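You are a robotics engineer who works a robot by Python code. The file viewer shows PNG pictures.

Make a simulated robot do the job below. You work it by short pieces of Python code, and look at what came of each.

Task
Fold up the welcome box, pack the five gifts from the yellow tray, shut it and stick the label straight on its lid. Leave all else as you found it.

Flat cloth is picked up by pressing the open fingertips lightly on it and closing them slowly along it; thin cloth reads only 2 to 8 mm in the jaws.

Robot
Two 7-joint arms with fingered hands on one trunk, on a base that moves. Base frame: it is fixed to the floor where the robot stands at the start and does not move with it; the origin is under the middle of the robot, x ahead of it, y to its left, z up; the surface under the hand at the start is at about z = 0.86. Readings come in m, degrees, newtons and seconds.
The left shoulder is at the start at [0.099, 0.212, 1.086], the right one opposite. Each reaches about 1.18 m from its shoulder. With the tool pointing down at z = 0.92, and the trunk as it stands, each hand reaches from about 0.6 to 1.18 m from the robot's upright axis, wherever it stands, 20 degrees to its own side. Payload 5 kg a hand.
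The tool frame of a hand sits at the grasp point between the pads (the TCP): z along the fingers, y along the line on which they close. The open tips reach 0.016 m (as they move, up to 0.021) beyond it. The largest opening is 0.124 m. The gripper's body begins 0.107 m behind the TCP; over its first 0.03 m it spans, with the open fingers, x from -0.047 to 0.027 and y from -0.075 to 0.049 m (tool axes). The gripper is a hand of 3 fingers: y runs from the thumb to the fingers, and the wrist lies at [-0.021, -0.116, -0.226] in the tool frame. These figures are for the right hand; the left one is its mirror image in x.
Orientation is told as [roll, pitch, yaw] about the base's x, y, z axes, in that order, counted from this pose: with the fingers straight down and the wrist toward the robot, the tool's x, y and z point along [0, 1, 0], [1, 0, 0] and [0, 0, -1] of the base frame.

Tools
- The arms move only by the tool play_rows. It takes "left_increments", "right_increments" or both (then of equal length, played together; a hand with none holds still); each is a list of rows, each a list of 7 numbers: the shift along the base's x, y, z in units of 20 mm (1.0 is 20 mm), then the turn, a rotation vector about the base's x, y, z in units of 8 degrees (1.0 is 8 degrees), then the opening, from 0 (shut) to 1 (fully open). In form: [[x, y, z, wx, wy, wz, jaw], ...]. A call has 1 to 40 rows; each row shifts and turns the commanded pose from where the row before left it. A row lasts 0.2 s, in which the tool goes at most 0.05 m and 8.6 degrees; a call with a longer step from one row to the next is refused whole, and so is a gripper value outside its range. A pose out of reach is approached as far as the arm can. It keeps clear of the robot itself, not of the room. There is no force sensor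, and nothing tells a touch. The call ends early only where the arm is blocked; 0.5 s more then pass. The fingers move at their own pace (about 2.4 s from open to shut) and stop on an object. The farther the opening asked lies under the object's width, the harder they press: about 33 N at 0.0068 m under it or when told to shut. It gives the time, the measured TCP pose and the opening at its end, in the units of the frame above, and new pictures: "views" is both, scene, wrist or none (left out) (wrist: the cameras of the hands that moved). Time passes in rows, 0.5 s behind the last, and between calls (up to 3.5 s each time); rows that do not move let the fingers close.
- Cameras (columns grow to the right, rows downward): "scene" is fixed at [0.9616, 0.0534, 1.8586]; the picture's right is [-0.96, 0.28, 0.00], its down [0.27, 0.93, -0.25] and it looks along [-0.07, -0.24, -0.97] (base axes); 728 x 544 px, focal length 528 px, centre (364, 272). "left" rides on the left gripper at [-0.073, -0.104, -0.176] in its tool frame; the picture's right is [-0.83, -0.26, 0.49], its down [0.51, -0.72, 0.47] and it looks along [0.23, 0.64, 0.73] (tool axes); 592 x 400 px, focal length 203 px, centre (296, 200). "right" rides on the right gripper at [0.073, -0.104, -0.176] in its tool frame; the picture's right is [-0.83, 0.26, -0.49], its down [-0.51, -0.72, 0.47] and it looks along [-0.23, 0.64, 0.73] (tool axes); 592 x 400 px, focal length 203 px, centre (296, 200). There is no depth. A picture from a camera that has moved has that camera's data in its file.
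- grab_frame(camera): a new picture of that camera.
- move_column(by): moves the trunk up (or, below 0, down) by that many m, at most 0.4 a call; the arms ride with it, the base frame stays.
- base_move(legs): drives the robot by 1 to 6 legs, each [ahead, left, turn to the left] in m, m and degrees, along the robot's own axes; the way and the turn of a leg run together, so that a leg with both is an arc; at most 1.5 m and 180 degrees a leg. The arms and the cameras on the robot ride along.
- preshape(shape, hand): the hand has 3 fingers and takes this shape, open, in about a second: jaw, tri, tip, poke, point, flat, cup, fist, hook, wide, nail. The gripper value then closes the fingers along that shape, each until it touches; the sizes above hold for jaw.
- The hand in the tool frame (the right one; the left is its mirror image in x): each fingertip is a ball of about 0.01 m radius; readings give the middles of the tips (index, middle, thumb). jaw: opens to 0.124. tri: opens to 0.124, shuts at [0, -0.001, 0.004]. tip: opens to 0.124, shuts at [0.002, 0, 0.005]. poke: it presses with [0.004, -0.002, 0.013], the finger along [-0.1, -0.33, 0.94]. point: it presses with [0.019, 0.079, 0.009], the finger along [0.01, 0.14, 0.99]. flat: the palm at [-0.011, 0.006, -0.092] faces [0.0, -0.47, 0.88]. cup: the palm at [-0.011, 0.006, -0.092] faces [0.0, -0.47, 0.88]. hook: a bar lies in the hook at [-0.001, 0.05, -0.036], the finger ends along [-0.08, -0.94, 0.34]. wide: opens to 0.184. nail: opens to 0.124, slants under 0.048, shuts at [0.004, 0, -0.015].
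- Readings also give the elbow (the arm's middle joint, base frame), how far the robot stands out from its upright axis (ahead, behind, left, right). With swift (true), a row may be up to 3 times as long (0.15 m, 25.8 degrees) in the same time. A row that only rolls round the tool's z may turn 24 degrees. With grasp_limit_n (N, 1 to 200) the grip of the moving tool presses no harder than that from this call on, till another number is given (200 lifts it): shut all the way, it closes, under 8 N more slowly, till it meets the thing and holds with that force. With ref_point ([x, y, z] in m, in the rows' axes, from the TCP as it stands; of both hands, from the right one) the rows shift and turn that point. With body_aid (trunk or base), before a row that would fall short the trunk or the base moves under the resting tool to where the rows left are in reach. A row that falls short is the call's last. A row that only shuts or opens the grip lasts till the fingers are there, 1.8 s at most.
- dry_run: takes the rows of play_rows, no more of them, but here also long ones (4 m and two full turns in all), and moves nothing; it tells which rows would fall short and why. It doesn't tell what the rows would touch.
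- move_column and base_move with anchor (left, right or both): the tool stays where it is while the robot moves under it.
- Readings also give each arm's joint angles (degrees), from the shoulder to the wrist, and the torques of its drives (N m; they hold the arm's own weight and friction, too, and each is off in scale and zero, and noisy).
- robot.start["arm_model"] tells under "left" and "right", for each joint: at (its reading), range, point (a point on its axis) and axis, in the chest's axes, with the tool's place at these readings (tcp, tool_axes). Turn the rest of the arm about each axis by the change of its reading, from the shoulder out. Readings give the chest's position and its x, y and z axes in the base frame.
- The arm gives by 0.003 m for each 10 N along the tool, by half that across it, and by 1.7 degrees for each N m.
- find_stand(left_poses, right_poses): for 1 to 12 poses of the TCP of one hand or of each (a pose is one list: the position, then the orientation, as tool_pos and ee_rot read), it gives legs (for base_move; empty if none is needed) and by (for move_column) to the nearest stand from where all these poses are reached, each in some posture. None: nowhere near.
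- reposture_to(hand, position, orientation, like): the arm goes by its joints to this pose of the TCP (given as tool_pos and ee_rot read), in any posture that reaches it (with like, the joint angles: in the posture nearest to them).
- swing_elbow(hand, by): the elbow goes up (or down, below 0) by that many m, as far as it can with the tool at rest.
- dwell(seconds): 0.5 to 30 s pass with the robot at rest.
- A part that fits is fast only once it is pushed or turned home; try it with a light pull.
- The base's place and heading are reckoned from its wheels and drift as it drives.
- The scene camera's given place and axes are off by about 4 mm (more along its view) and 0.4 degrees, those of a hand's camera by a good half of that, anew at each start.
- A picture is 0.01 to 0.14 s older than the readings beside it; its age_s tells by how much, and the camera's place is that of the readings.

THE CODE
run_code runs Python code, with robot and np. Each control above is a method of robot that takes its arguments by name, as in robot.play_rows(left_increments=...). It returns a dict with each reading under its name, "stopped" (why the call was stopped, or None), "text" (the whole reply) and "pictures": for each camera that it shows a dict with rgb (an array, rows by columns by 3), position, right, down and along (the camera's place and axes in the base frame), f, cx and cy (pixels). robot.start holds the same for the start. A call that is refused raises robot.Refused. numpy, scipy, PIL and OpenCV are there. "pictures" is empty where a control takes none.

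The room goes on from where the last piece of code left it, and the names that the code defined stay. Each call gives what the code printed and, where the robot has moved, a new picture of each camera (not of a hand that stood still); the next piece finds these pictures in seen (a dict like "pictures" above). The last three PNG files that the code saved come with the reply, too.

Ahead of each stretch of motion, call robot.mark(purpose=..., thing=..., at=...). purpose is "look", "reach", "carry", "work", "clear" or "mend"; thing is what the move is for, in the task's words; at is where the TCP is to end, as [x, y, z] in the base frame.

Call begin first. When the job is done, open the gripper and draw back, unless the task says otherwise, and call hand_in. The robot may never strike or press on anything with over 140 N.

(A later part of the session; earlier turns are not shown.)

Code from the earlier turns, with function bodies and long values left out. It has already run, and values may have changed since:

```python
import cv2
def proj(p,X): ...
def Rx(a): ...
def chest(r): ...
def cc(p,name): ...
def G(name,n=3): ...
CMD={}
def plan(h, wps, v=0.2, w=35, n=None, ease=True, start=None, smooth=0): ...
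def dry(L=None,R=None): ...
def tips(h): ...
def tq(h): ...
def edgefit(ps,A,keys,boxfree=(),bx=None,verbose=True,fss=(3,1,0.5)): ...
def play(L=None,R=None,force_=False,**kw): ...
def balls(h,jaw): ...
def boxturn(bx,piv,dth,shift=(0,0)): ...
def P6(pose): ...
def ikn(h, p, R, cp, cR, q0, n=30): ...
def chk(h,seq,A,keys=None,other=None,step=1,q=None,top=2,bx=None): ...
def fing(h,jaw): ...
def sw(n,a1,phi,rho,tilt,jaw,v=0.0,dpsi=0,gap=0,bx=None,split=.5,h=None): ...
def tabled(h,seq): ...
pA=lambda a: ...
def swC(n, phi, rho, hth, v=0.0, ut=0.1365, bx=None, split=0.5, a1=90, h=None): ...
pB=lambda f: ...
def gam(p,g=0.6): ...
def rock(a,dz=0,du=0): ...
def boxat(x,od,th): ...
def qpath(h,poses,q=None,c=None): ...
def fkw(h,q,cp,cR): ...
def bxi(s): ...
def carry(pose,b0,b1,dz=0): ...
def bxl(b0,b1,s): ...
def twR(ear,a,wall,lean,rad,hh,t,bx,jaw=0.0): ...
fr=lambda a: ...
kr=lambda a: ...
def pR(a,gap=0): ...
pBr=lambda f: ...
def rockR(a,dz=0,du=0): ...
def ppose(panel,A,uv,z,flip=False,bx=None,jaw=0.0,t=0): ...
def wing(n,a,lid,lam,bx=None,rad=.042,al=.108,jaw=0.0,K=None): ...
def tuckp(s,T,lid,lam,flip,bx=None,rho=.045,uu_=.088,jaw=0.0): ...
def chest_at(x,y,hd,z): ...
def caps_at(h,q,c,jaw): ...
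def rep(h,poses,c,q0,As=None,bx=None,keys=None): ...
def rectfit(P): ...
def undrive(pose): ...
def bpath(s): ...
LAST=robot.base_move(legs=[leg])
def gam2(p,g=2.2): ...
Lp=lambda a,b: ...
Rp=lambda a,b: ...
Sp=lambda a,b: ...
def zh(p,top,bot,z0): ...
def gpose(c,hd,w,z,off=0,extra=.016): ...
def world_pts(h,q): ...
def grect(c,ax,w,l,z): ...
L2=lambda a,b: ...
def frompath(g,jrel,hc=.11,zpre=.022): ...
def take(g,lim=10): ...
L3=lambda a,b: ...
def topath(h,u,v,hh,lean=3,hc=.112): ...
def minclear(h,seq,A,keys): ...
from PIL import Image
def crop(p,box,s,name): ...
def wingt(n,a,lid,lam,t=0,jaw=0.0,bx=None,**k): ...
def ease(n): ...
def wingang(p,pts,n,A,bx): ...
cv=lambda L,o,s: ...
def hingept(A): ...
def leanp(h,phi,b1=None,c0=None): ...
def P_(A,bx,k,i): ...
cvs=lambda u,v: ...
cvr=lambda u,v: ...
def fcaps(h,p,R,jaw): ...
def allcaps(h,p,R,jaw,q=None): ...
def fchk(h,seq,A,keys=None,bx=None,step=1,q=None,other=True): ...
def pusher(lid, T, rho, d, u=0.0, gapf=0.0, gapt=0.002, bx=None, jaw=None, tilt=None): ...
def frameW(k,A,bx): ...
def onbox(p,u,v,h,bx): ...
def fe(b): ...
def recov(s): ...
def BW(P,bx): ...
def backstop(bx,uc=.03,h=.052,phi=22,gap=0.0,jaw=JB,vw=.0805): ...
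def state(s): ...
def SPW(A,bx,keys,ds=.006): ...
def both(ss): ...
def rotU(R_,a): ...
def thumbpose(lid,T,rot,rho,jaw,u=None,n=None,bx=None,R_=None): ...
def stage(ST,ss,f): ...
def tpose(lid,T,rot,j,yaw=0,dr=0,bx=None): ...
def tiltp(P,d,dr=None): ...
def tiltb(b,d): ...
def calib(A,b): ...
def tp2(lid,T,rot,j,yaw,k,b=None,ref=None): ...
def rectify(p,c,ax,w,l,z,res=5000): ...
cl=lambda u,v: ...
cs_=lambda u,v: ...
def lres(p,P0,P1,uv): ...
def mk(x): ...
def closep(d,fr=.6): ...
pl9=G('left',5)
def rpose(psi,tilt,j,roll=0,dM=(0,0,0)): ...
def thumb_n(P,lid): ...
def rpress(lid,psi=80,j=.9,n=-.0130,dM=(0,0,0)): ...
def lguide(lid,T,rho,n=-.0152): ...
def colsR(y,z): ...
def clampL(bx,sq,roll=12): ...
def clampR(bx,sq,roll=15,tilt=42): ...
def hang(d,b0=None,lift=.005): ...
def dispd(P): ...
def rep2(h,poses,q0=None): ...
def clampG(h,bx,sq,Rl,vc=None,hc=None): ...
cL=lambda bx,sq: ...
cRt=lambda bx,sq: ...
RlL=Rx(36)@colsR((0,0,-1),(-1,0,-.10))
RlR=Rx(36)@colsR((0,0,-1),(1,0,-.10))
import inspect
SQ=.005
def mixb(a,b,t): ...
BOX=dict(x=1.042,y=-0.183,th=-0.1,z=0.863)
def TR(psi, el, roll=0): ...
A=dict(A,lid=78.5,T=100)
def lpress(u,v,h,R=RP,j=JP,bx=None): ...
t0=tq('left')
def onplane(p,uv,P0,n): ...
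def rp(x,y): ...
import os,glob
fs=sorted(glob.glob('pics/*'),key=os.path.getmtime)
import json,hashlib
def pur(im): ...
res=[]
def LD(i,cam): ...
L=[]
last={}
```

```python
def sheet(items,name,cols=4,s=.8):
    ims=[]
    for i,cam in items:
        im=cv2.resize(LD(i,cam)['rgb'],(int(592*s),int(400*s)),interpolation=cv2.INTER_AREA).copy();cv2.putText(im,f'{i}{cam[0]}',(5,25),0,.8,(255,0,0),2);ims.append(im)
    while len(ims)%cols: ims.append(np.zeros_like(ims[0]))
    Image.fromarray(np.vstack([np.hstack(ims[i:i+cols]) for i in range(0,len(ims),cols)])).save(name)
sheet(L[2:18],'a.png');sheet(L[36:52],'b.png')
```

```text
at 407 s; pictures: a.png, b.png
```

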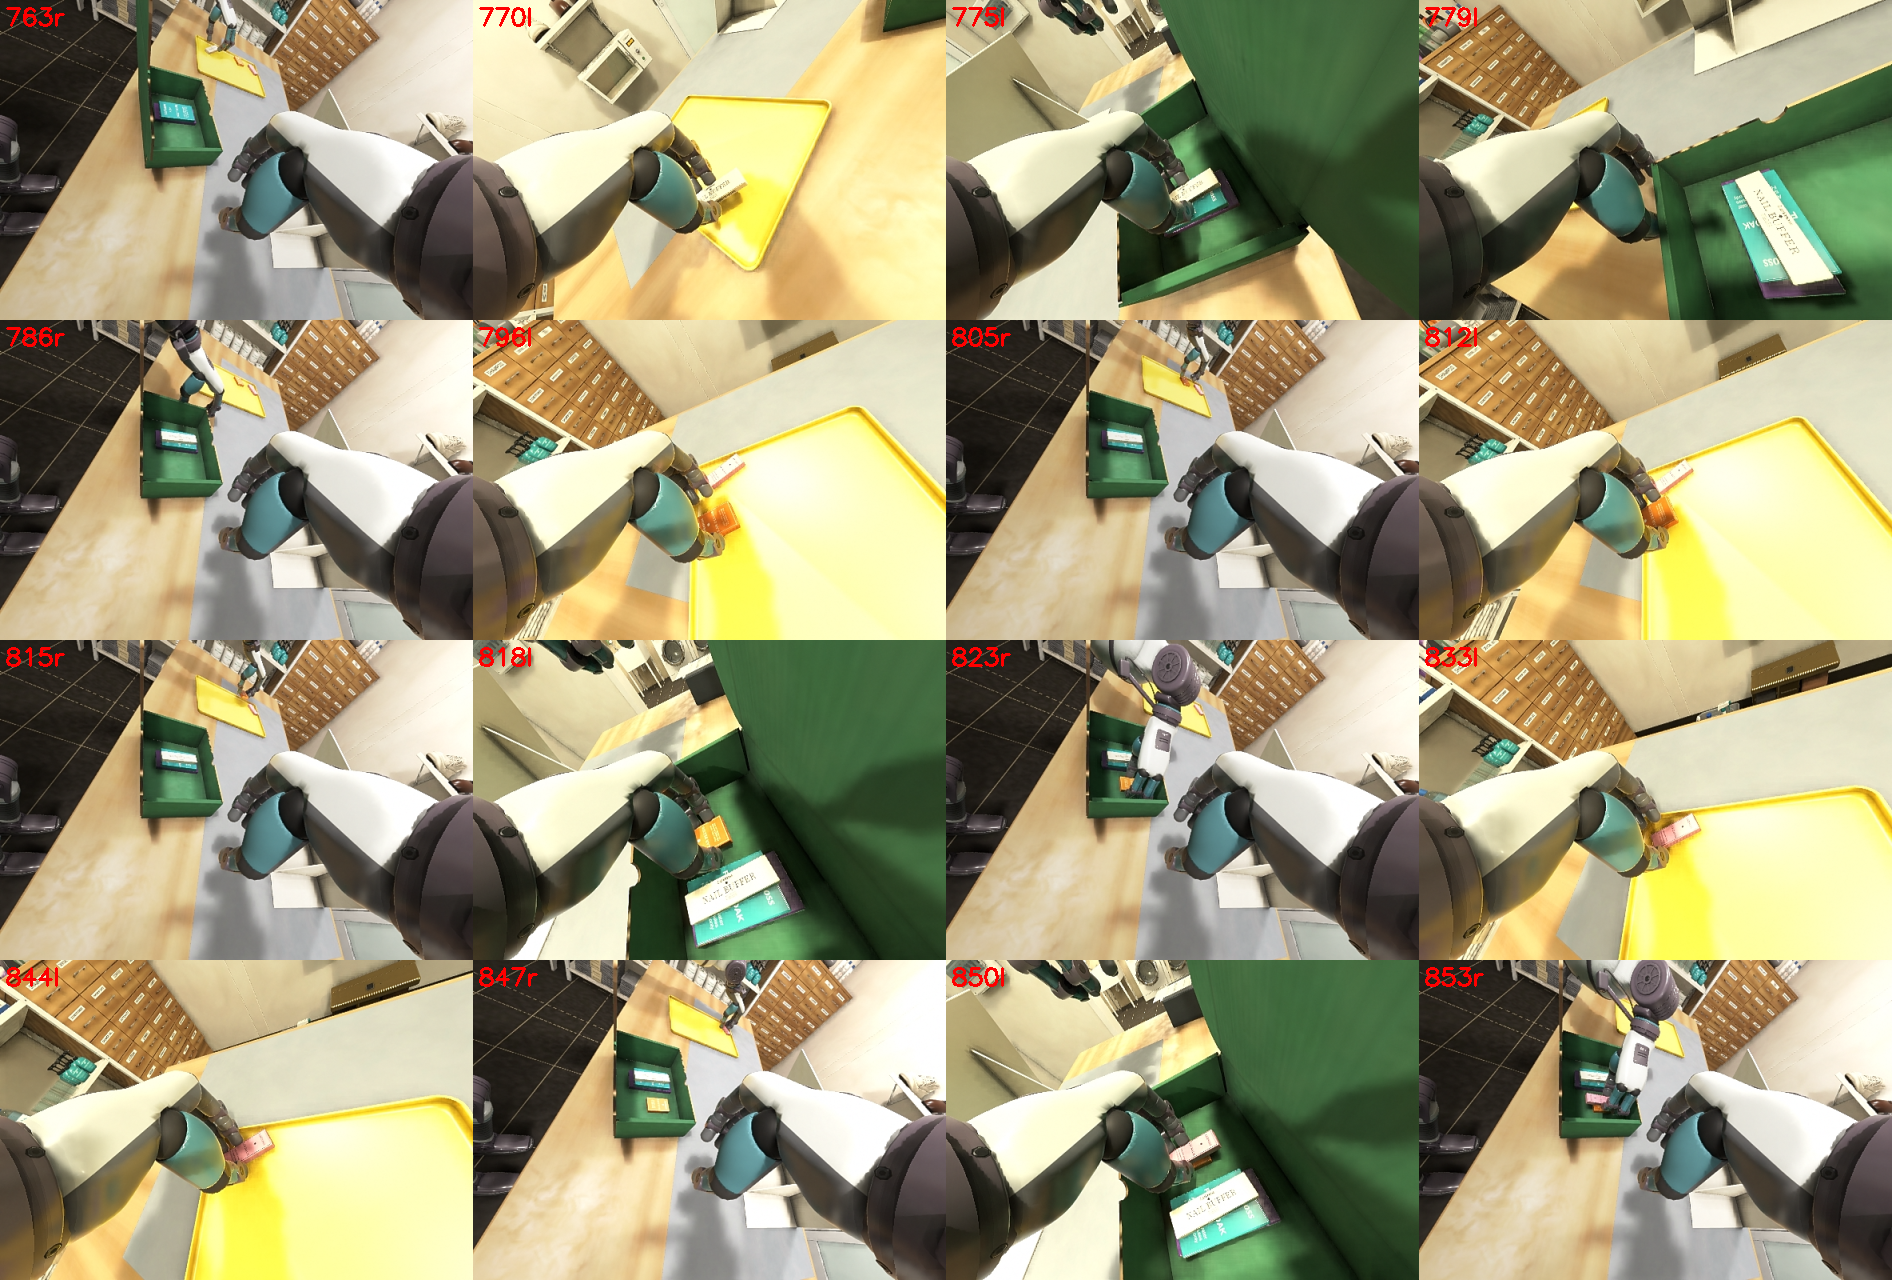

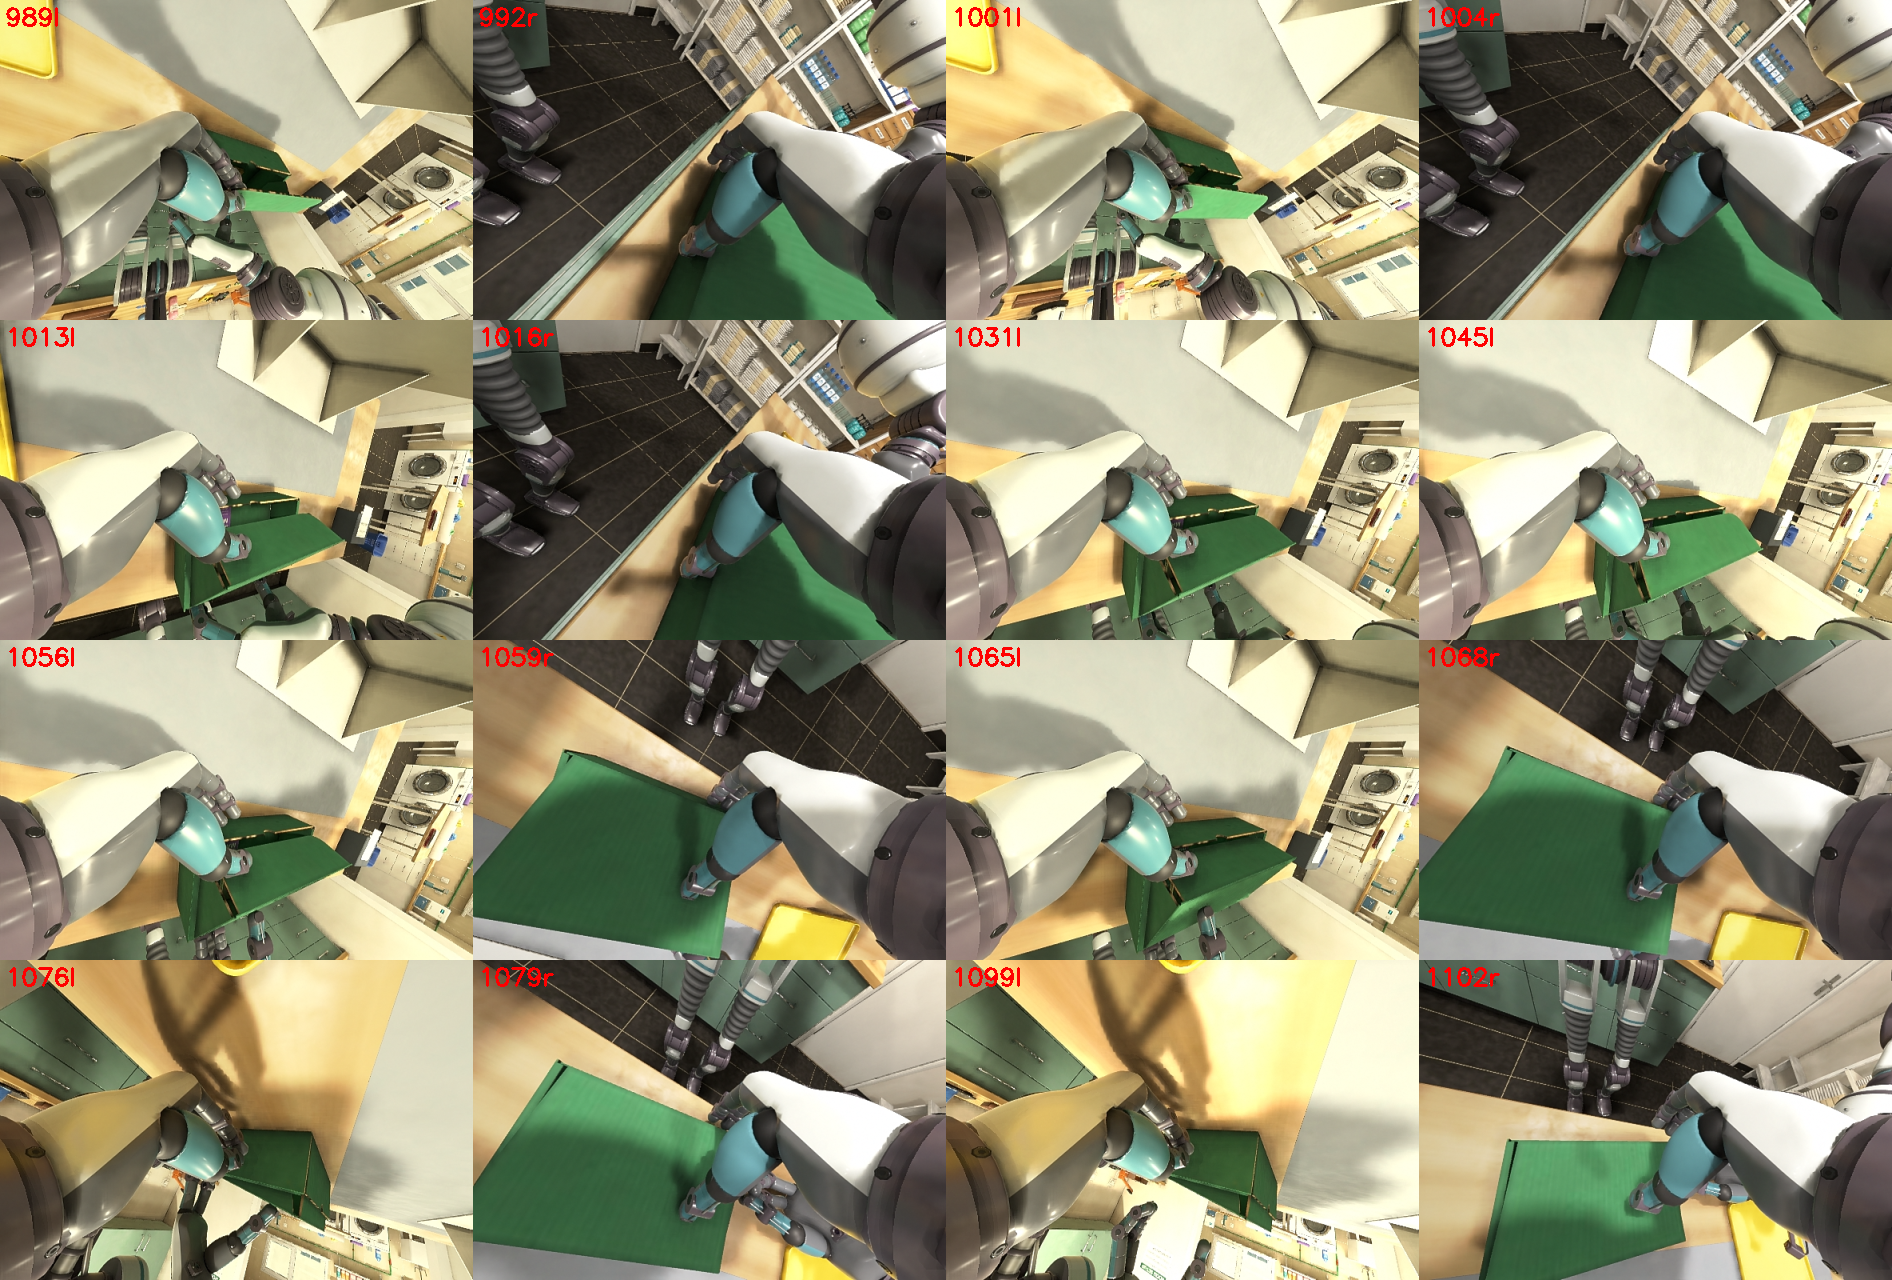

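```python
sheet(L[18:36],'a.png',cols=4)
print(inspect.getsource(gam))
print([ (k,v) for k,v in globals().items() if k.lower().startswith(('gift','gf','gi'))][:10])
```

```text
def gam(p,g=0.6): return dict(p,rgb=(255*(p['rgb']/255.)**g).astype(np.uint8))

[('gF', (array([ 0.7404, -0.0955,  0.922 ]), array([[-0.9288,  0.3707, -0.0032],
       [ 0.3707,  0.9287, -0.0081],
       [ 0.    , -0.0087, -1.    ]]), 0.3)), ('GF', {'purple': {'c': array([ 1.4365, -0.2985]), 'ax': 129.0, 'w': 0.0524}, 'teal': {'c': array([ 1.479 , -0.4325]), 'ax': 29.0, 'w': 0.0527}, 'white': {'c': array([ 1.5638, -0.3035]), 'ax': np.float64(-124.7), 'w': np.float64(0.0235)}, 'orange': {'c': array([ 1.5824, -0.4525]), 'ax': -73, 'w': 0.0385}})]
at 407 s; pictures: a.png
```

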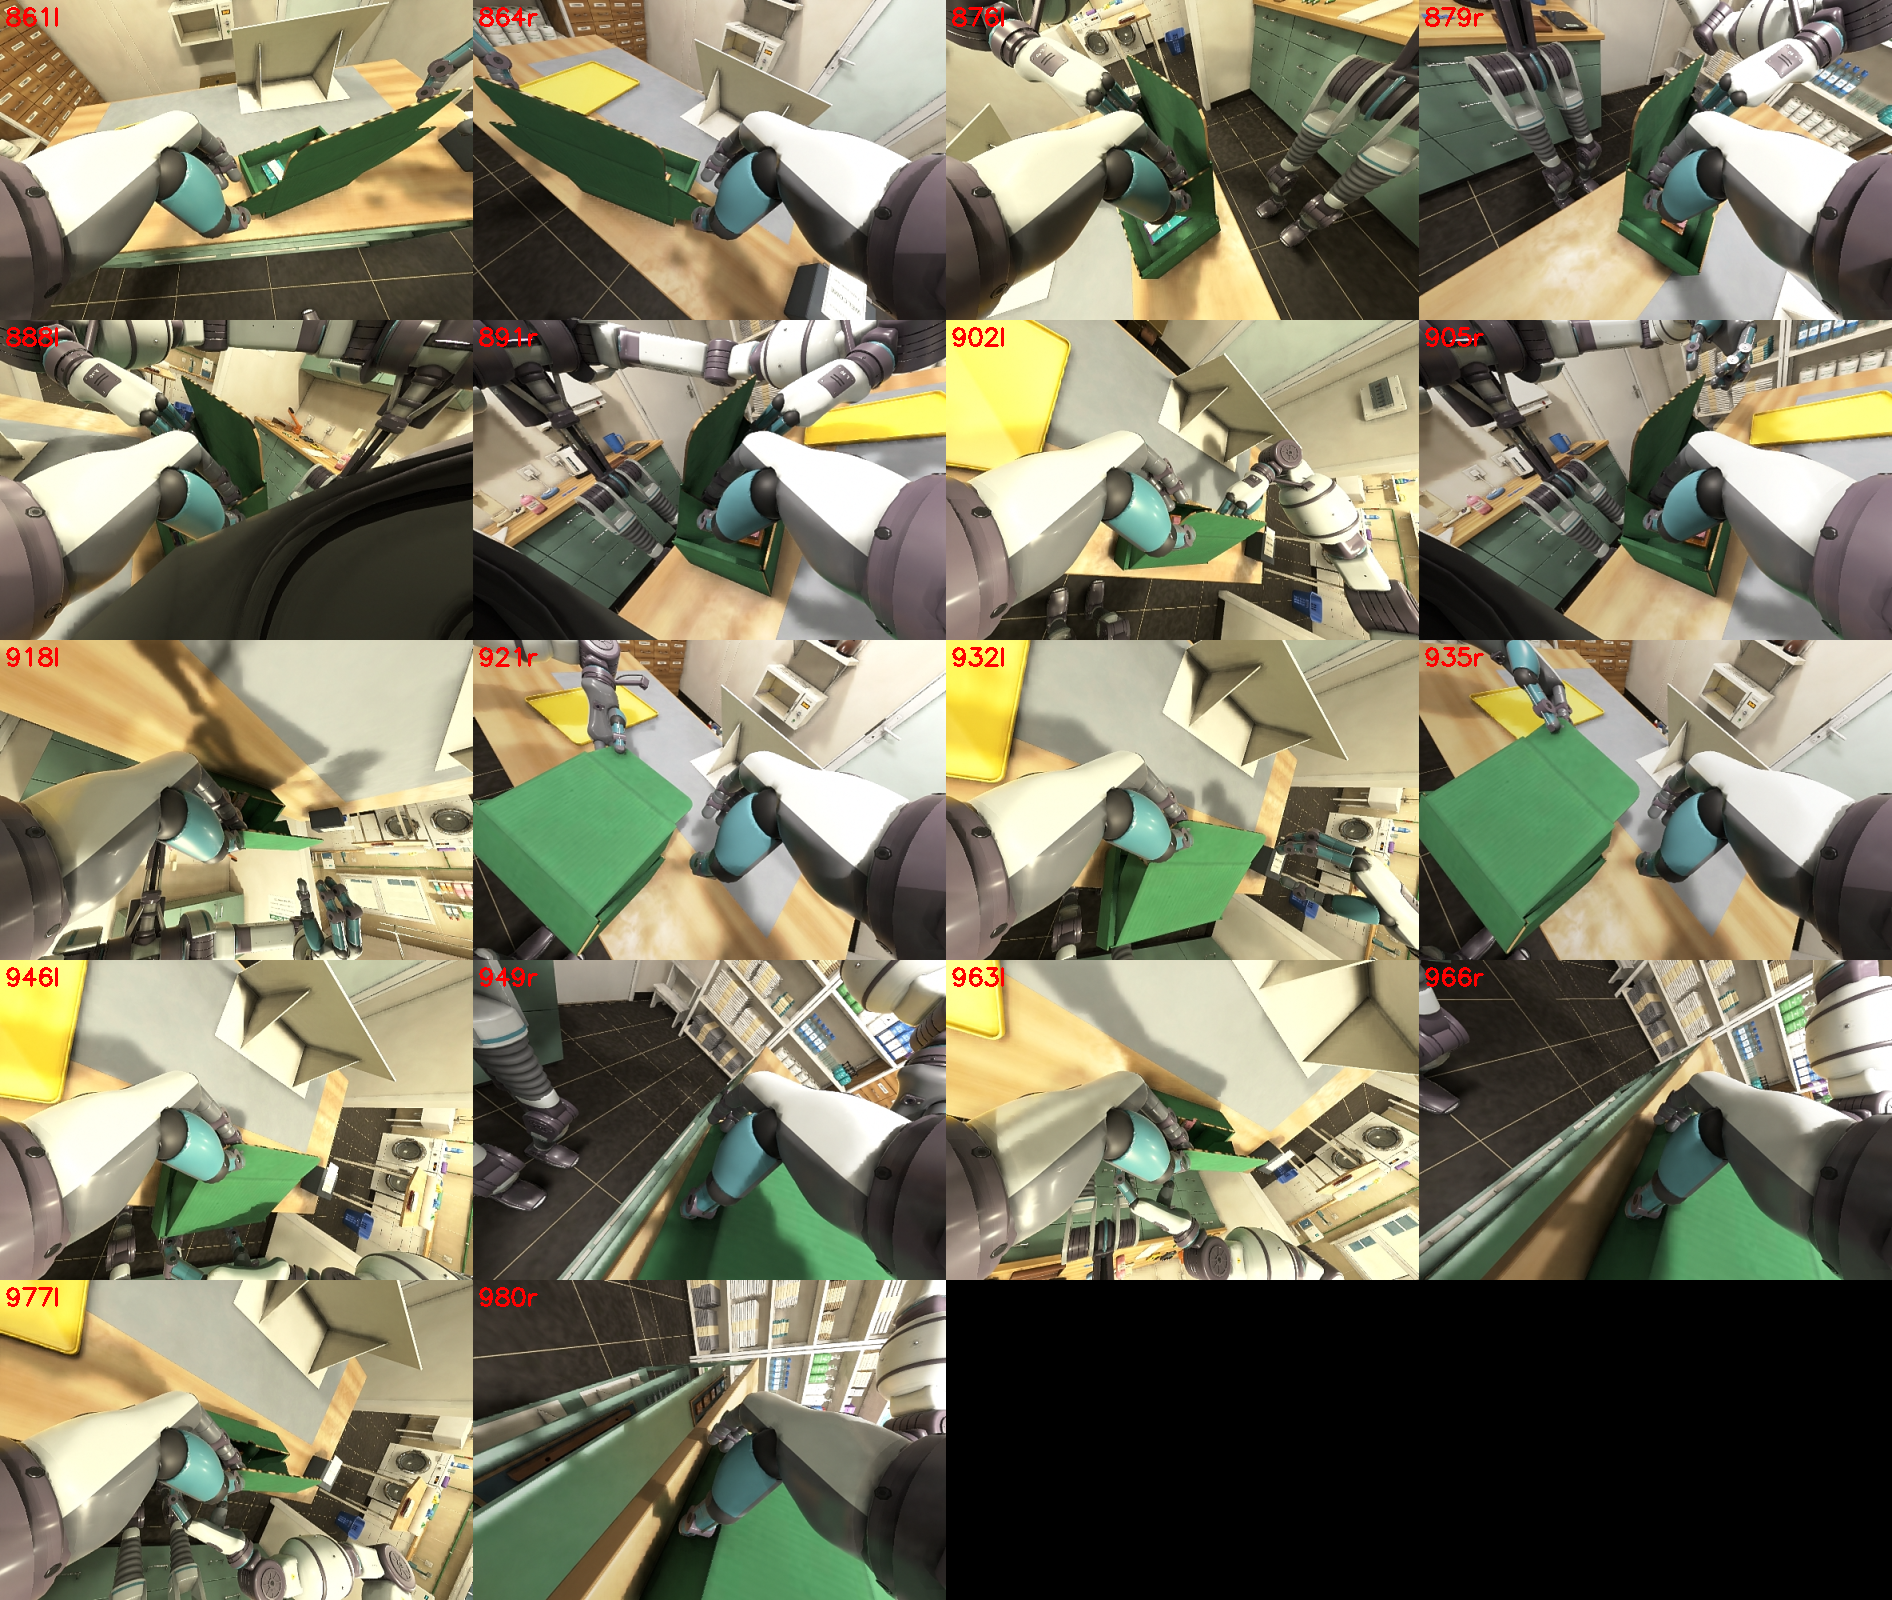

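```python
ims=[]
for i in (989,1001,1013,1031,1045,1056):
    p=LD(i,'left');fr=np.mean([LD(k,'left')['rgb'].astype(float) for k in range(i-1,i+4) if os.path.exists(f'pics/{k:03d}_left.png') and np.allclose(LD(k,'left')['position'],p['position'],atol=3e-4)],0)
    im=(255*(fr/255.)**.5).astype(np.uint8)[180:290,255:405]
    im=cv2.resize(im,None,fx=4,fy=4,interpolation=cv2.INTER_CUBIC);cv2.putText(im,str(i),(5,25),0,.8,(255,0,0),2);ims.append(im)
Image.fromarray(np.vstack([np.hstack(ims[:3]),np.hstack(ims[3:])])).save('a.png')
crop(gam(pl9,.5),(200,180,400,330),6,'b.png')
```

```text
at 407 s; pictures: a.png, b.png
```

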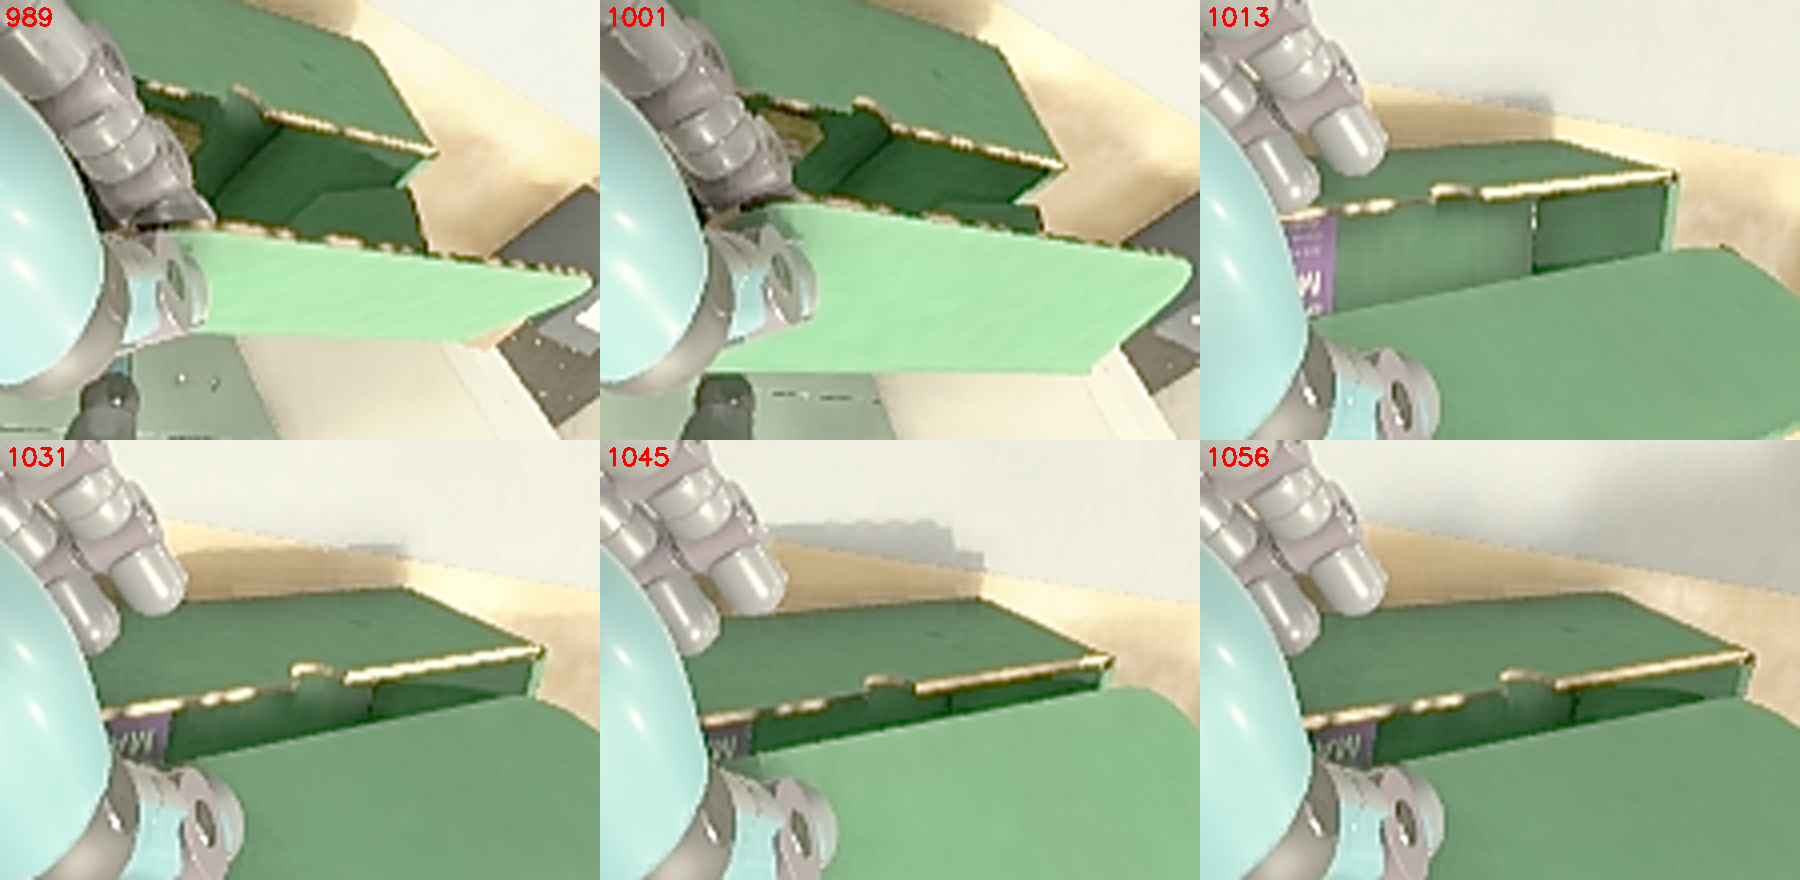

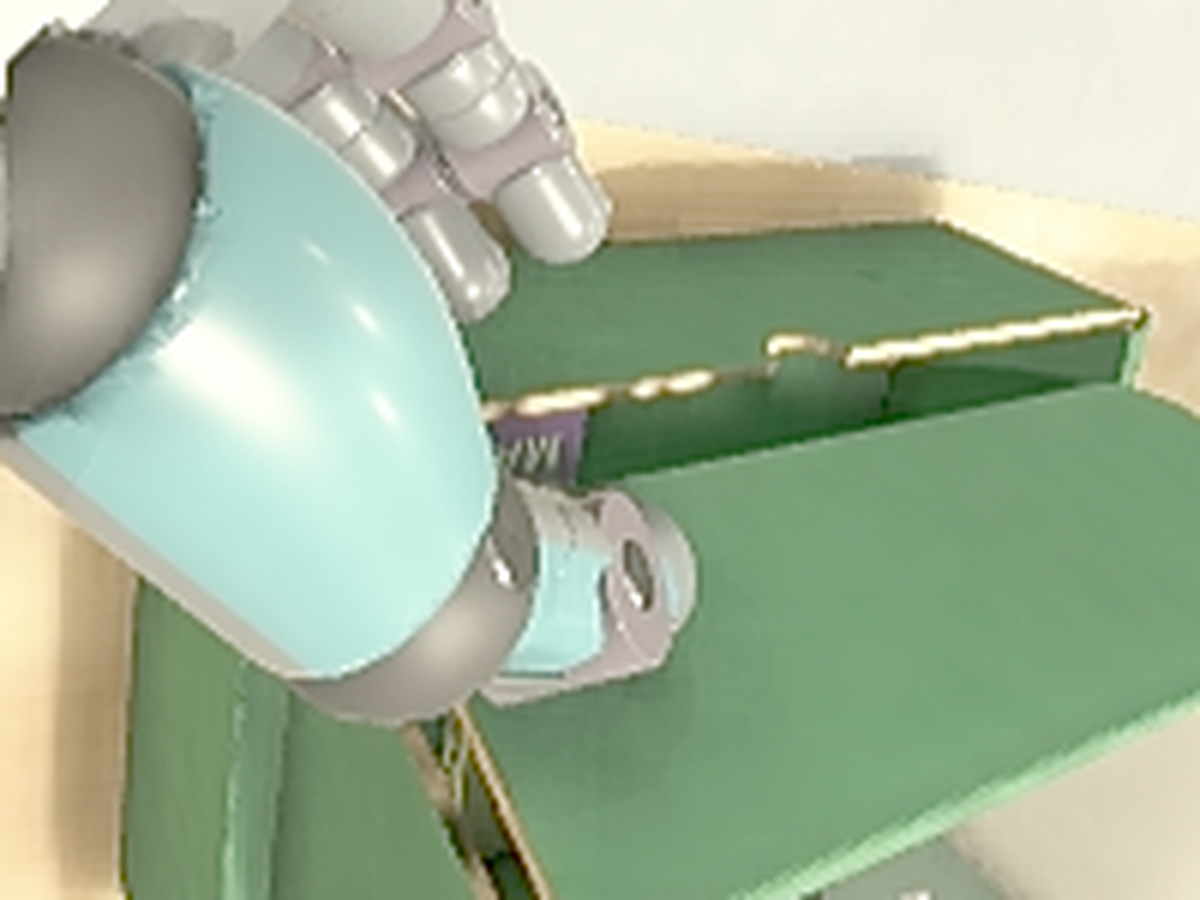

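```python
PR17=G('right',8);PL17=G('left',4)
tg=lpress(0,-.058,.096)
robot.mark(purpose='clear',thing='lid of the welcome box',at=[float(x) for x in tg[0]])
play(plan('left',[(*tg,.05)]))
print(tq('left')-t0)
PR0=G('right',8);PL0=G('left',4)
crop(PR0,(140,170,340,370),5,'r.png')
def prof(p,v,u=-.112):
    hs=np.arange(.070,.100,.0002);vs=np.arange(v-.004,v+.0041,.001)
    P=np.array([[BW((u,vv,h),BOX) for h in hs] for vv in vs]);uv=proj(p,P).astype(np.float32)
    return hs,cv2.remap(p['rgb'][...,1].astype(np.float32),uv[...,0]-.5,uv[...,1]-.5,cv2.INTER_CUBIC).mean(0)
def lidh(p,v):
    hs,g=prof(p,v);d=np.gradient(g)
    i=np.argmin(np.where((hs>.077)&(hs<.086),d,0));k=i+np.argmax(d[i:i+70]);
    cen=lambda i,s:(hs[i-4:i+5]*np.maximum(s*d[i-4:i+5],0)).sum()/np.maximum(s*d[i-4:i+5],0).sum()
    return round(cen(i,-1)*1000,2),round(cen(k,1)*1000,2),round((cen(k,1)-cen(i,-1))*1000,2)
P7=cc(LD(1173,'right'),'right') if os.path.exists('pics/1173_right.png') else None
for nm,p in(('7N',P7),('17N',PR17),('free',PR0)):
    if p: print(nm,[lidh(p,v) for v in(-.066,-.05,-.03,-.01)])
```

```text
left B [-0.0234 -0.049   0.1457] err mm [1.4 0.5 0.3] deg 0.1 w 0.0751 q [  97   26 -106  100   93  -60  157] el [ 1.51 -0.03  1.36]
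[ 1.7  -0.16  0.98 -0.19 -0.01 -0.1   0.32]
7N [(np.float64(78.8), np.float64(84.77), np.float64(5.97)), (np.float64(78.94), np.float64(84.0), np.float64(5.06)), (np.float64(78.98), np.float64(83.16), np.float64(4.19)), (np.float64(78.99), np.float64(82.21), np.float64(3.23))]
17N [(np.float64(79.46), np.float64(85.19), np.float64(5.73)), (np.float64(79.48), np.float64(84.57), np.float64(5.09)), (np.float64(79.57), np.float64(83.77), np.float64(4.2)), (np.float64(79.49), np.float64(82.66), np.float64(3.17))]
free [(np.float64(78.36), np.float64(84.41), np.float64(6.06)), (np.float64(78.4), np.float64(83.76), np.float64(5.36)), (np.float64(78.4), np.float64(82.8), np.float64(4.41)), (np.float64(78.45), np.float64(82.02), np.float64(3.56))]
at 409 s; pictures: scene, left, r.png
```

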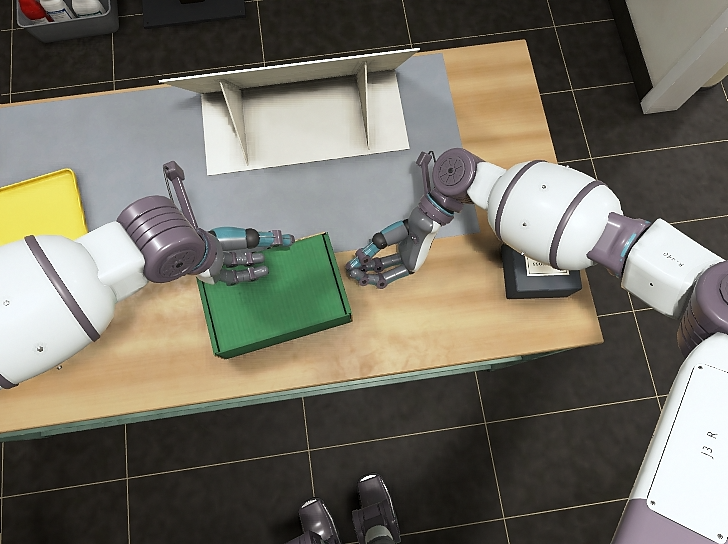

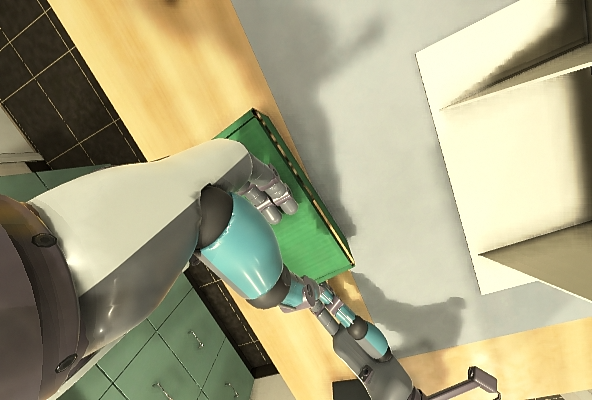

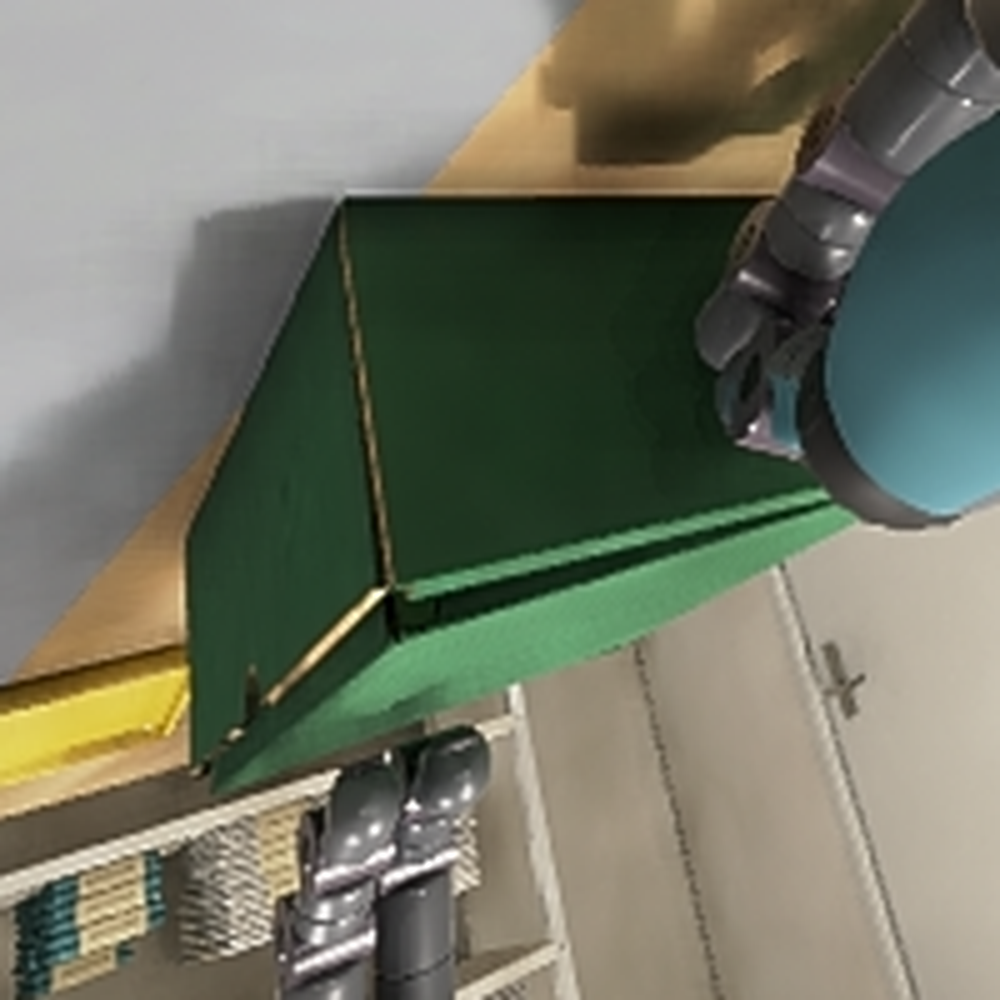

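```python
ps=G('scene')
A=dict(A,lid=87.4,T=92)
Aq,bq=edgefit([ps],A,[],('x','y','th'),BOX)
print(np.round(RlL,3),np.round(RlR,3))
c=chest(LAST)
def preroll(R,extra): return Rx(extra)@R
for extra in(0,8,16):
  for dy in(0,-.04):
    print('extra',extra,'dy',dy)
    for h,R0_,q0 in(('left',RlL,[74,42,-94,83,135,-69,121]),('right',RlR,[72,60,-94,86,139,-71,114])):
        Rl=preroll(R0_,extra)
        P=[clampG(h,hang(d,dict(BOX,y=BOX['y']+dy*d/87),lift=.004),SQ,Rl) for d in(0,40,60,70,80,87)]
        o=qpath(h,P,q0,c);cs=allcaps(h,*P[0]);lw=sorted((round(float(min(a[2],b_[2])-r_-.86),3),k) for k,(a,b_,r_) in cs.items())[:2]
        print('  ',h[0],[q[4:] for q,e in o],max(e for q,e in o),lw)
```

```text
{} {'x': 1.0403, 'y': -0.1835, 'th': -0.0659, 'z': 0.863, 'rx': 0.0, 'ry': 0.0} inl 0.74
[[ 0.     0.1   -0.995]
 [ 0.809  0.585  0.058]
 [ 0.588 -0.805 -0.081]] [[ 0.    -0.1    0.995]
 [-0.809  0.585  0.058]
 [-0.588 -0.805 -0.081]]
extra 0 dy 0
   l [[135, -69, 121], [113, -40, 112], [100, -24, 107], [91, -16, 107], [79, -9, 108], [70, -6, 108]] 0.0 [(0.023, 'idx1'), (0.025, 'hand')]
   r [[139, -71, 114], [124, -40, 98], [121, -24, 85], [124, -15, 72], [131, -10, 54], [136, -9, 40]] 0.0 [(0.023, 'idx1'), (0.025, 'hand')]
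extra 0 dy -0.04
   l [[135, -69, 121], [115, -41, 110], [103, -26, 104], [98, -18, 100], [93, -10, 95], [94, -6, 86]] 0.0 [(0.023, 'idx1'), (0.025, 'hand')]
   r [[139, -71, 114], [125, -42, 98], [122, -26, 84], [124, -18, 72], [130, -13, 56], [135, -12, 42]] 0.0 [(0.023, 'idx1'), (0.025, 'hand')]
extra 8 dy 0
   l [[139, -75, 125], [118, -46, 114], [105, -31, 109], [98, -23, 107], [89, -14, 106], [81, -9, 107]] 0.0 [(0.025, 'idx1'), (0.026, 'hand')]
   r [[143, -77, 118], [127, -47, 103], [121, -30, 91], [121, -22, 82], [125, -14, 68], [131, -10, 54]] 0.0 [(0.025, 'idx1'), (0.026, 'hand')]
extra 8 dy -0.04
   l [[139, -75, 125], [119, -48, 113], [108, -33, 106], [103, -25, 103], [98, -17, 98], [96, -11, 93]] 0.0 [(0.025, 'idx1'), (0.026, 'hand')]
   r [[143, -77, 118], [127, -48, 102], [123, -32, 90], [123, -24, 81], [126, -17, 68], [131, -13, 56]] 0.0 [(0.025, 'idx1'), (0.026, 'hand')]
extra 16 dy 0
   l [[143, -81, 128], [122, -52, 117], [110, -37, 111], [104, -29, 108], [96, -21, 106], [91, -15, 105]] 0.0 [(0.027, 'idx1'), (0.028, 'hand')]
   r [[146, -82, 122], [130, -53, 107], [123, -37, 96], [121, -28, 89], [122, -20, 79], [126, -14, 68]] 0.0 [(0.027, 'idx1'), (0.028, 'hand')]
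extra 16 dy -0.04
   l [[143, -81, 128], [123, -54, 116], [113, -39, 109], [107, -31, 105], [102, -23, 101], [99, -18, 97]] 0.0 [(0.027, 'idx1'), (0.028, 'hand')]
   r [[146, -82, 122], [130, -55, 106], [124, -39, 96], [123, -31, 88], [123, -23, 78], [126, -18, 69]] 0.0 [(0.027, 'idx1'), (0.028, 'hand')]
at 409 s; pictures: none, as the robot has not moved
```

```python
BOX=dict(x=1.0415,y=-0.1833,th=-0.07,z=0.863)
RlL2=preroll(RlL,8);RlR2=preroll(RlR,8)
cL=lambda bx,sq:clampG('left',bx,sq,RlL2);cRt=lambda bx,sq:clampG('right',bx,sq,RlR2)
pre=cL(BOX,-.016)
s1=plan('left',[(CMD['left'][0]+[.05,0,.022],TR(180,30,-6),.5),(pre[0]+[0.006,-.005,.088],TR(180,12,-26),.2),(pre[0]+[.004,0,.01],pre[1],0)],v=.2,w=38,smooth=2)
SQ=.0045
s2=plan('left',[tuple(cL(BOX,SQ))],n=5,start=s1[-1])
sL=s1+s2
r1=plan('right',[tuple(cRt(BOX,-.016))],n=4)
sR=[CMD['right']]*(len(s1)-4)+r1+plan('right',[tuple(cRt(BOX,SQ))],n=5,start=r1[-1])
_=fchk('left',sL,A)
DT=87;B1=dict(BOX,y=BOX['y']-.008,th=0)
bs=[hang(DT*t,mixb(BOX,B1,t),lift=.004*min(1,t*5)) for t in ease(15)]
tL=[cL(b,SQ) for b in bs];tR=[cRt(b,SQ) for b in bs]
print(dry(sL+tL,sR+tR))
rep2('right',[tR[0],tR[5],tR[9],tR[-1]]);rep2('left',[tL[0],tL[5],tL[9],tL[-1]],[74,42,-94,83,135,-69,121])
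```

```text
0 [-0.009 -0.049  0.151] 0.58 [  97   28 -106  100   94  -60  156] 0.0 [(0.016, 'i0', 'lid'), (0.018, 'm0', 'lid')] (0.196, 'thumb1', 'thumb1') low 0.105 eas 0.2
1 [ 0.014 -0.047  0.157] 0.53 [  96   32 -104  101   98  -59  153] 0.0 [(0.023, 'i0', 'lid'), (0.024, 'idx1', 'lid')] (0.222, 'thumb1', 'thumb1') low 0.111 eas 0.2
2 [ 0.045 -0.042  0.16 ] 0.46 [  93   36 -102  101  104  -58  148] 0.0 [(0.026, 'idx1', 'WL'), (0.026, 'idx1', 'lid')] (0.254, 'thumb1', 'thumb1') low 0.114 eas 0.21
3 [ 0.08  -0.034  0.157] 0.38 [ 90  41 -99 100 111 -59 143] 0.0 [(0.029, 'i0', 'WL'), (0.029, 'i0', 'lid')] (0.287, 'thumb1', 'thumb1') low 0.111 eas 0.23
4 [ 0.115 -0.025  0.151] 0.3 [ 87  45 -97  98 118 -61 137] 0.0 [(0.028, 'i0', 'WL'), (0.029, 'i0', 'lid')] (0.319, 'thumb1', 'thumb1') low 0.105 eas 0.26
5 [ 0.142 -0.017  0.139] 0.22 [ 83  48 -95  96 124 -63 132] 0.0 [(0.03, 'i0', 'L1'), (0.03, 'i0', 'L2')] (0.343, 'thumb1', 'thumb1') low 0.094 eas 0.29
6 [ 0.156 -0.012  0.12 ] 0.14 [ 80  47 -94  91 130 -67 129] 0.0 [(0.028, 'i0', 'L1'), (0.028, 'i0', 'L2')] (0.353, 'thumb1', 'thumb1') low 0.078 eas 0.3
7 [ 0.159 -0.009  0.097] 0.07 [ 77  45 -94  85 135 -72 126] 0.0 [(0.025, 'i0', 'L1'), (0.025, 'i0', 'L2')] (0.354, 'thumb1', 'thumb1') low 0.059 eas 0.32
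8 [ 0.159 -0.008  0.079] 0.02 [ 75  43 -94  81 138 -76 125] 0.0 [(0.022, 't0', 'L1'), (0.022, 't0', 'L2')] (0.353, 'thumb1', 'thumb1') low 0.043 eas 0.33
9 [ 0.159 -0.007  0.066] 0.0 [ 74  42 -94  79 139 -77 124] 0.0 [(0.021, 't0', 'L1'), (0.022, 't0', 'L2')] (0.353, 'thumb1', 'thumb1') low 0.031 eas 0.33
10 [ 0.157 -0.007  0.065] 0.0 [ 74  42 -94  79 139 -77 124] 0.0 [(0.019, 't0', 'L1'), (0.02, 't0', 'L2')] (0.351, 'thumb1', 'thumb1') low 0.03 eas 0.33
11 [ 0.15  -0.007  0.063] 0.0 [ 74  41 -94  79 139 -76 124] 0.0 [(0.012, 't0', 'L1'), (0.014, 't0', 'L2')] (0.344, 'thumb1', 'thumb1') low 0.027 eas 0.33
12 [ 0.143 -0.007  0.06 ] 0.0 [ 74  41 -94  79 139 -76 124] 0.0 [(0.005, 't0', 'L1'), (0.007, 't0', 'FL')] (0.337, 'thumb1', 'thumb1') low 0.024 eas 0.32
13 [ 0.137 -0.007  0.057] 0.0 [ 73  40 -94  78 139 -75 125] 0.0 [(-0.001, 't0', 'L1'), (0.001, 'm0', 'L1')] (0.33, 'thumb1', 'thumb1') low 0.022 eas 0.32
14 [ 0.135 -0.007  0.056] 0.0 [ 73  40 -94  78 139 -75 125] 0.0 [(-0.003, 't0', 'L1'), (-0.001, 'i0', 'L1')] (0.328, 'thumb1', 'thumb1') low 0.021 eas 0.32
every row is in reach
left fingertips at the last pose, as now bent (base frame): [[1.177, -0.225, 0.926], [1.177, -0.208, 0.91], [1.17, -0.154, 0.989]]
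right fingertips at the last pose, as now bent (base frame): [[0.91, -0.198, 0.955], [0.908, -0.179, 0.942], [0.908, -0.185, 0.956]]
r [72, 58, -94, 83, 142, -76, 117] 0.0 [(np.float64(0.028), 'i0'), (np.float64(0.029), 'idx1'), (np.float64(0.03), 'hand')] disp (np.float64(0.09), 'fore')
r [72, 68, -91, 100, 129, -53, 105] 0.0 [(np.float64(0.064), 'hand'), (np.float64(0.065), 'i0'), (np.float64(0.065), 'idx1')] disp (np.float64(0.129), 'wrist')
r [67, 74, -89, 109, 122, -30, 90] 0.0 [(np.float64(0.071), 'm0'), (np.float64(0.074), 'hand'), (np.float64(0.076), 'mid1')] disp (np.float64(0.117), 'wrist')
r [44, 74, -72, 111, 131, -11, 54] 0.0 [(np.float64(0.052), 'hand'), (np.float64(0.053), 'mid1'), (np.float64(0.055), 'm0')] disp (np.float64(0.056), 'wrist')
l [74, 40, -95, 79, 138, -74, 124] 0.0 [(np.float64(0.019), 'idx1'), (np.float64(0.021), 'hand'), (np.float64(0.028), 'i0')] disp (np.float64(0.535), 't0')
l [75, 50, -93, 98, 122, -51, 116] 0.0 [(np.float64(0.057), 'hand'), (np.float64(0.059), 'idx1'), (np.float64(0.063), 'mid1')] disp (np.float64(0.535), 't0')
l [72, 55, -93, 107, 105, -31, 109] 0.0 [(np.float64(0.06), 'hand'), (np.float64(0.061), 'mid1'), (np.float64(0.068), 'idx1')] disp (np.float64(0.536), 't0')
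l [65, 57, -93, 109, 83, -9, 105] 0.0 [(np.float64(0.045), 'hand'), (np.float64(0.045), 'mid1'), (np.float64(0.055), 'm0')] disp (np.float64(0.535), 't0')
at 409 s; pictures: scene
```

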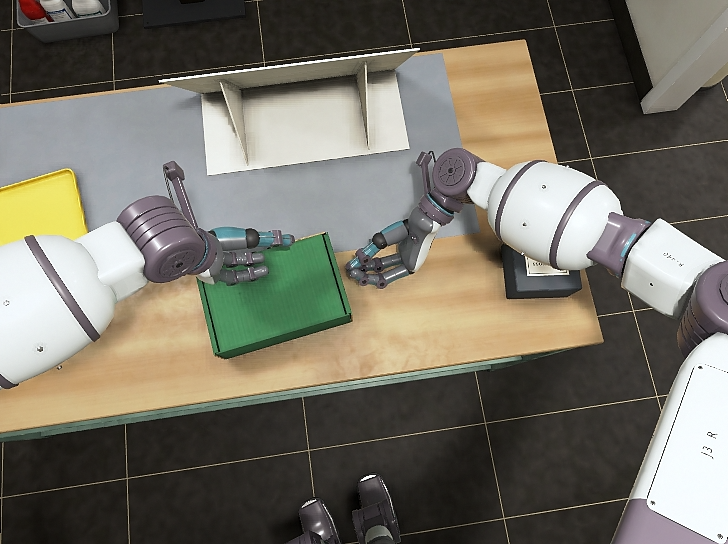

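```python
robot.mark(purpose='mend',thing='welcome box (take it by its side walls again)',at=[float(x) for x in sL[-1][0]])
play(sL,sR)
print(tips('left'),tips('right'))
```

```text
left B [ 0.1407 -0.0068  0.0565] err mm [6.2 0.1 0.4] deg 0.4 w 0.0 q [ 74  40 -95  78 140 -75 124] el [1.61 0.07 1.22]
right B [-0.1408 -0.0072  0.0559] err mm [-6.3 -0.2 -0.2] deg 0.5 w 0.0 q [ 72  58 -96  82 143 -76 117] el [0.51 0.08 1.25]
[[ 1.1777 -0.1935  0.9085]
 [ 1.1789 -0.177   0.9288]
 [ 1.18   -0.1921  0.923 ]] [[ 0.9045 -0.1922  0.9089]
 [ 0.9026 -0.1773  0.9273]
 [ 0.9026 -0.1916  0.9221]]
at 412 s; pictures: scene, right, left
```

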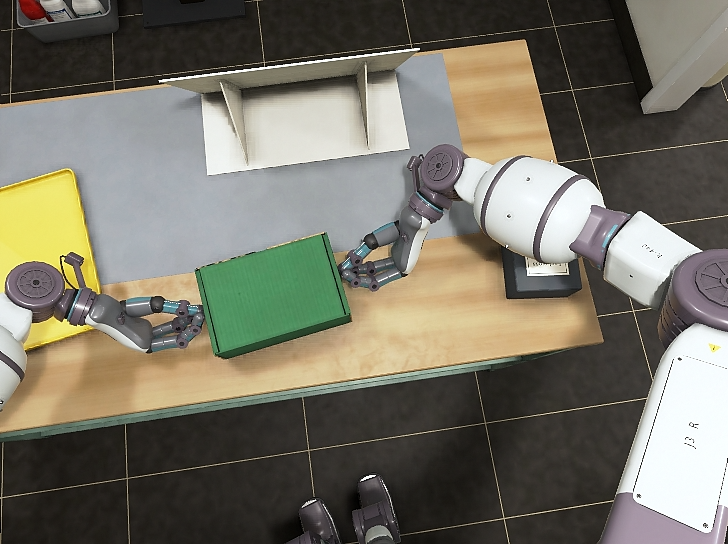

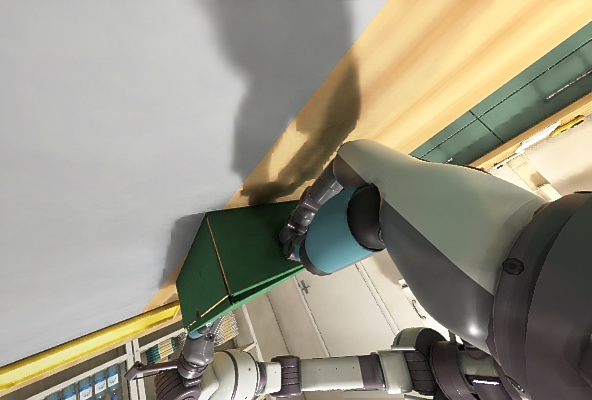

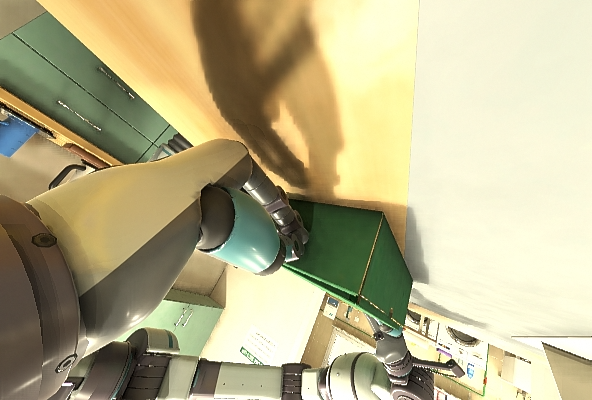

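```python
robot.mark(purpose='mend',thing='welcome box (tip it onto its back so the sleep mask leaves the tuck flap)',at=[float(x) for x in tR[-1][0]])
PRa=G('right',6);PLa=G('left',6)
play(tL,tR)
ps=G('scene',6);PLb=G('left',6);PRb=G('right',6)
Aq,bq=edgefit([ps],A,['lid'],('x','y','th','rx','z'),bs[-1])
crop(gam(ps,.7),(160,200,380,350),6,'s.png')
Image.fromarray(np.hstack([cv2.resize(gam(p,.6)['rgb'][190:350,160:320],None,fx=5,fy=5,interpolation=cv2.INTER_CUBIC) for p in(PRa,PRb)])).save('r.png')
Image.fromarray(np.hstack([cv2.resize(gam(p,.6)['rgb'][190:350,270:430],None,fx=5,fy=5,interpolation=cv2.INTER_CUBIC) for p in(PLa,PLb)])).save('l.png')
```

```text
left B [ 0.1398 -0.0031  0.0907] err mm [ 5.3  0.6 -0.3] deg 0.2 w 0.0 q [ 67  57 -95 110  86  -8 103] el [1.7  0.18 1.22]
right B [-0.1399 -0.0045  0.0909] err mm [-5.4 -0.4 -0.1] deg 0.3 w 0.0 q [ 45  74 -73 110 136 -12  51] el [0.44 0.22 1.25]
{'lid': 88.4} {'x': 1.0428, 'y': -0.2452, 'z': 0.9447, 'th': 0.3398, 'rx': -86.5558, 'ry': 0.0} inl 0.99
at 417 s; pictures: scene, right, left, s.png, r.png, l.png
```

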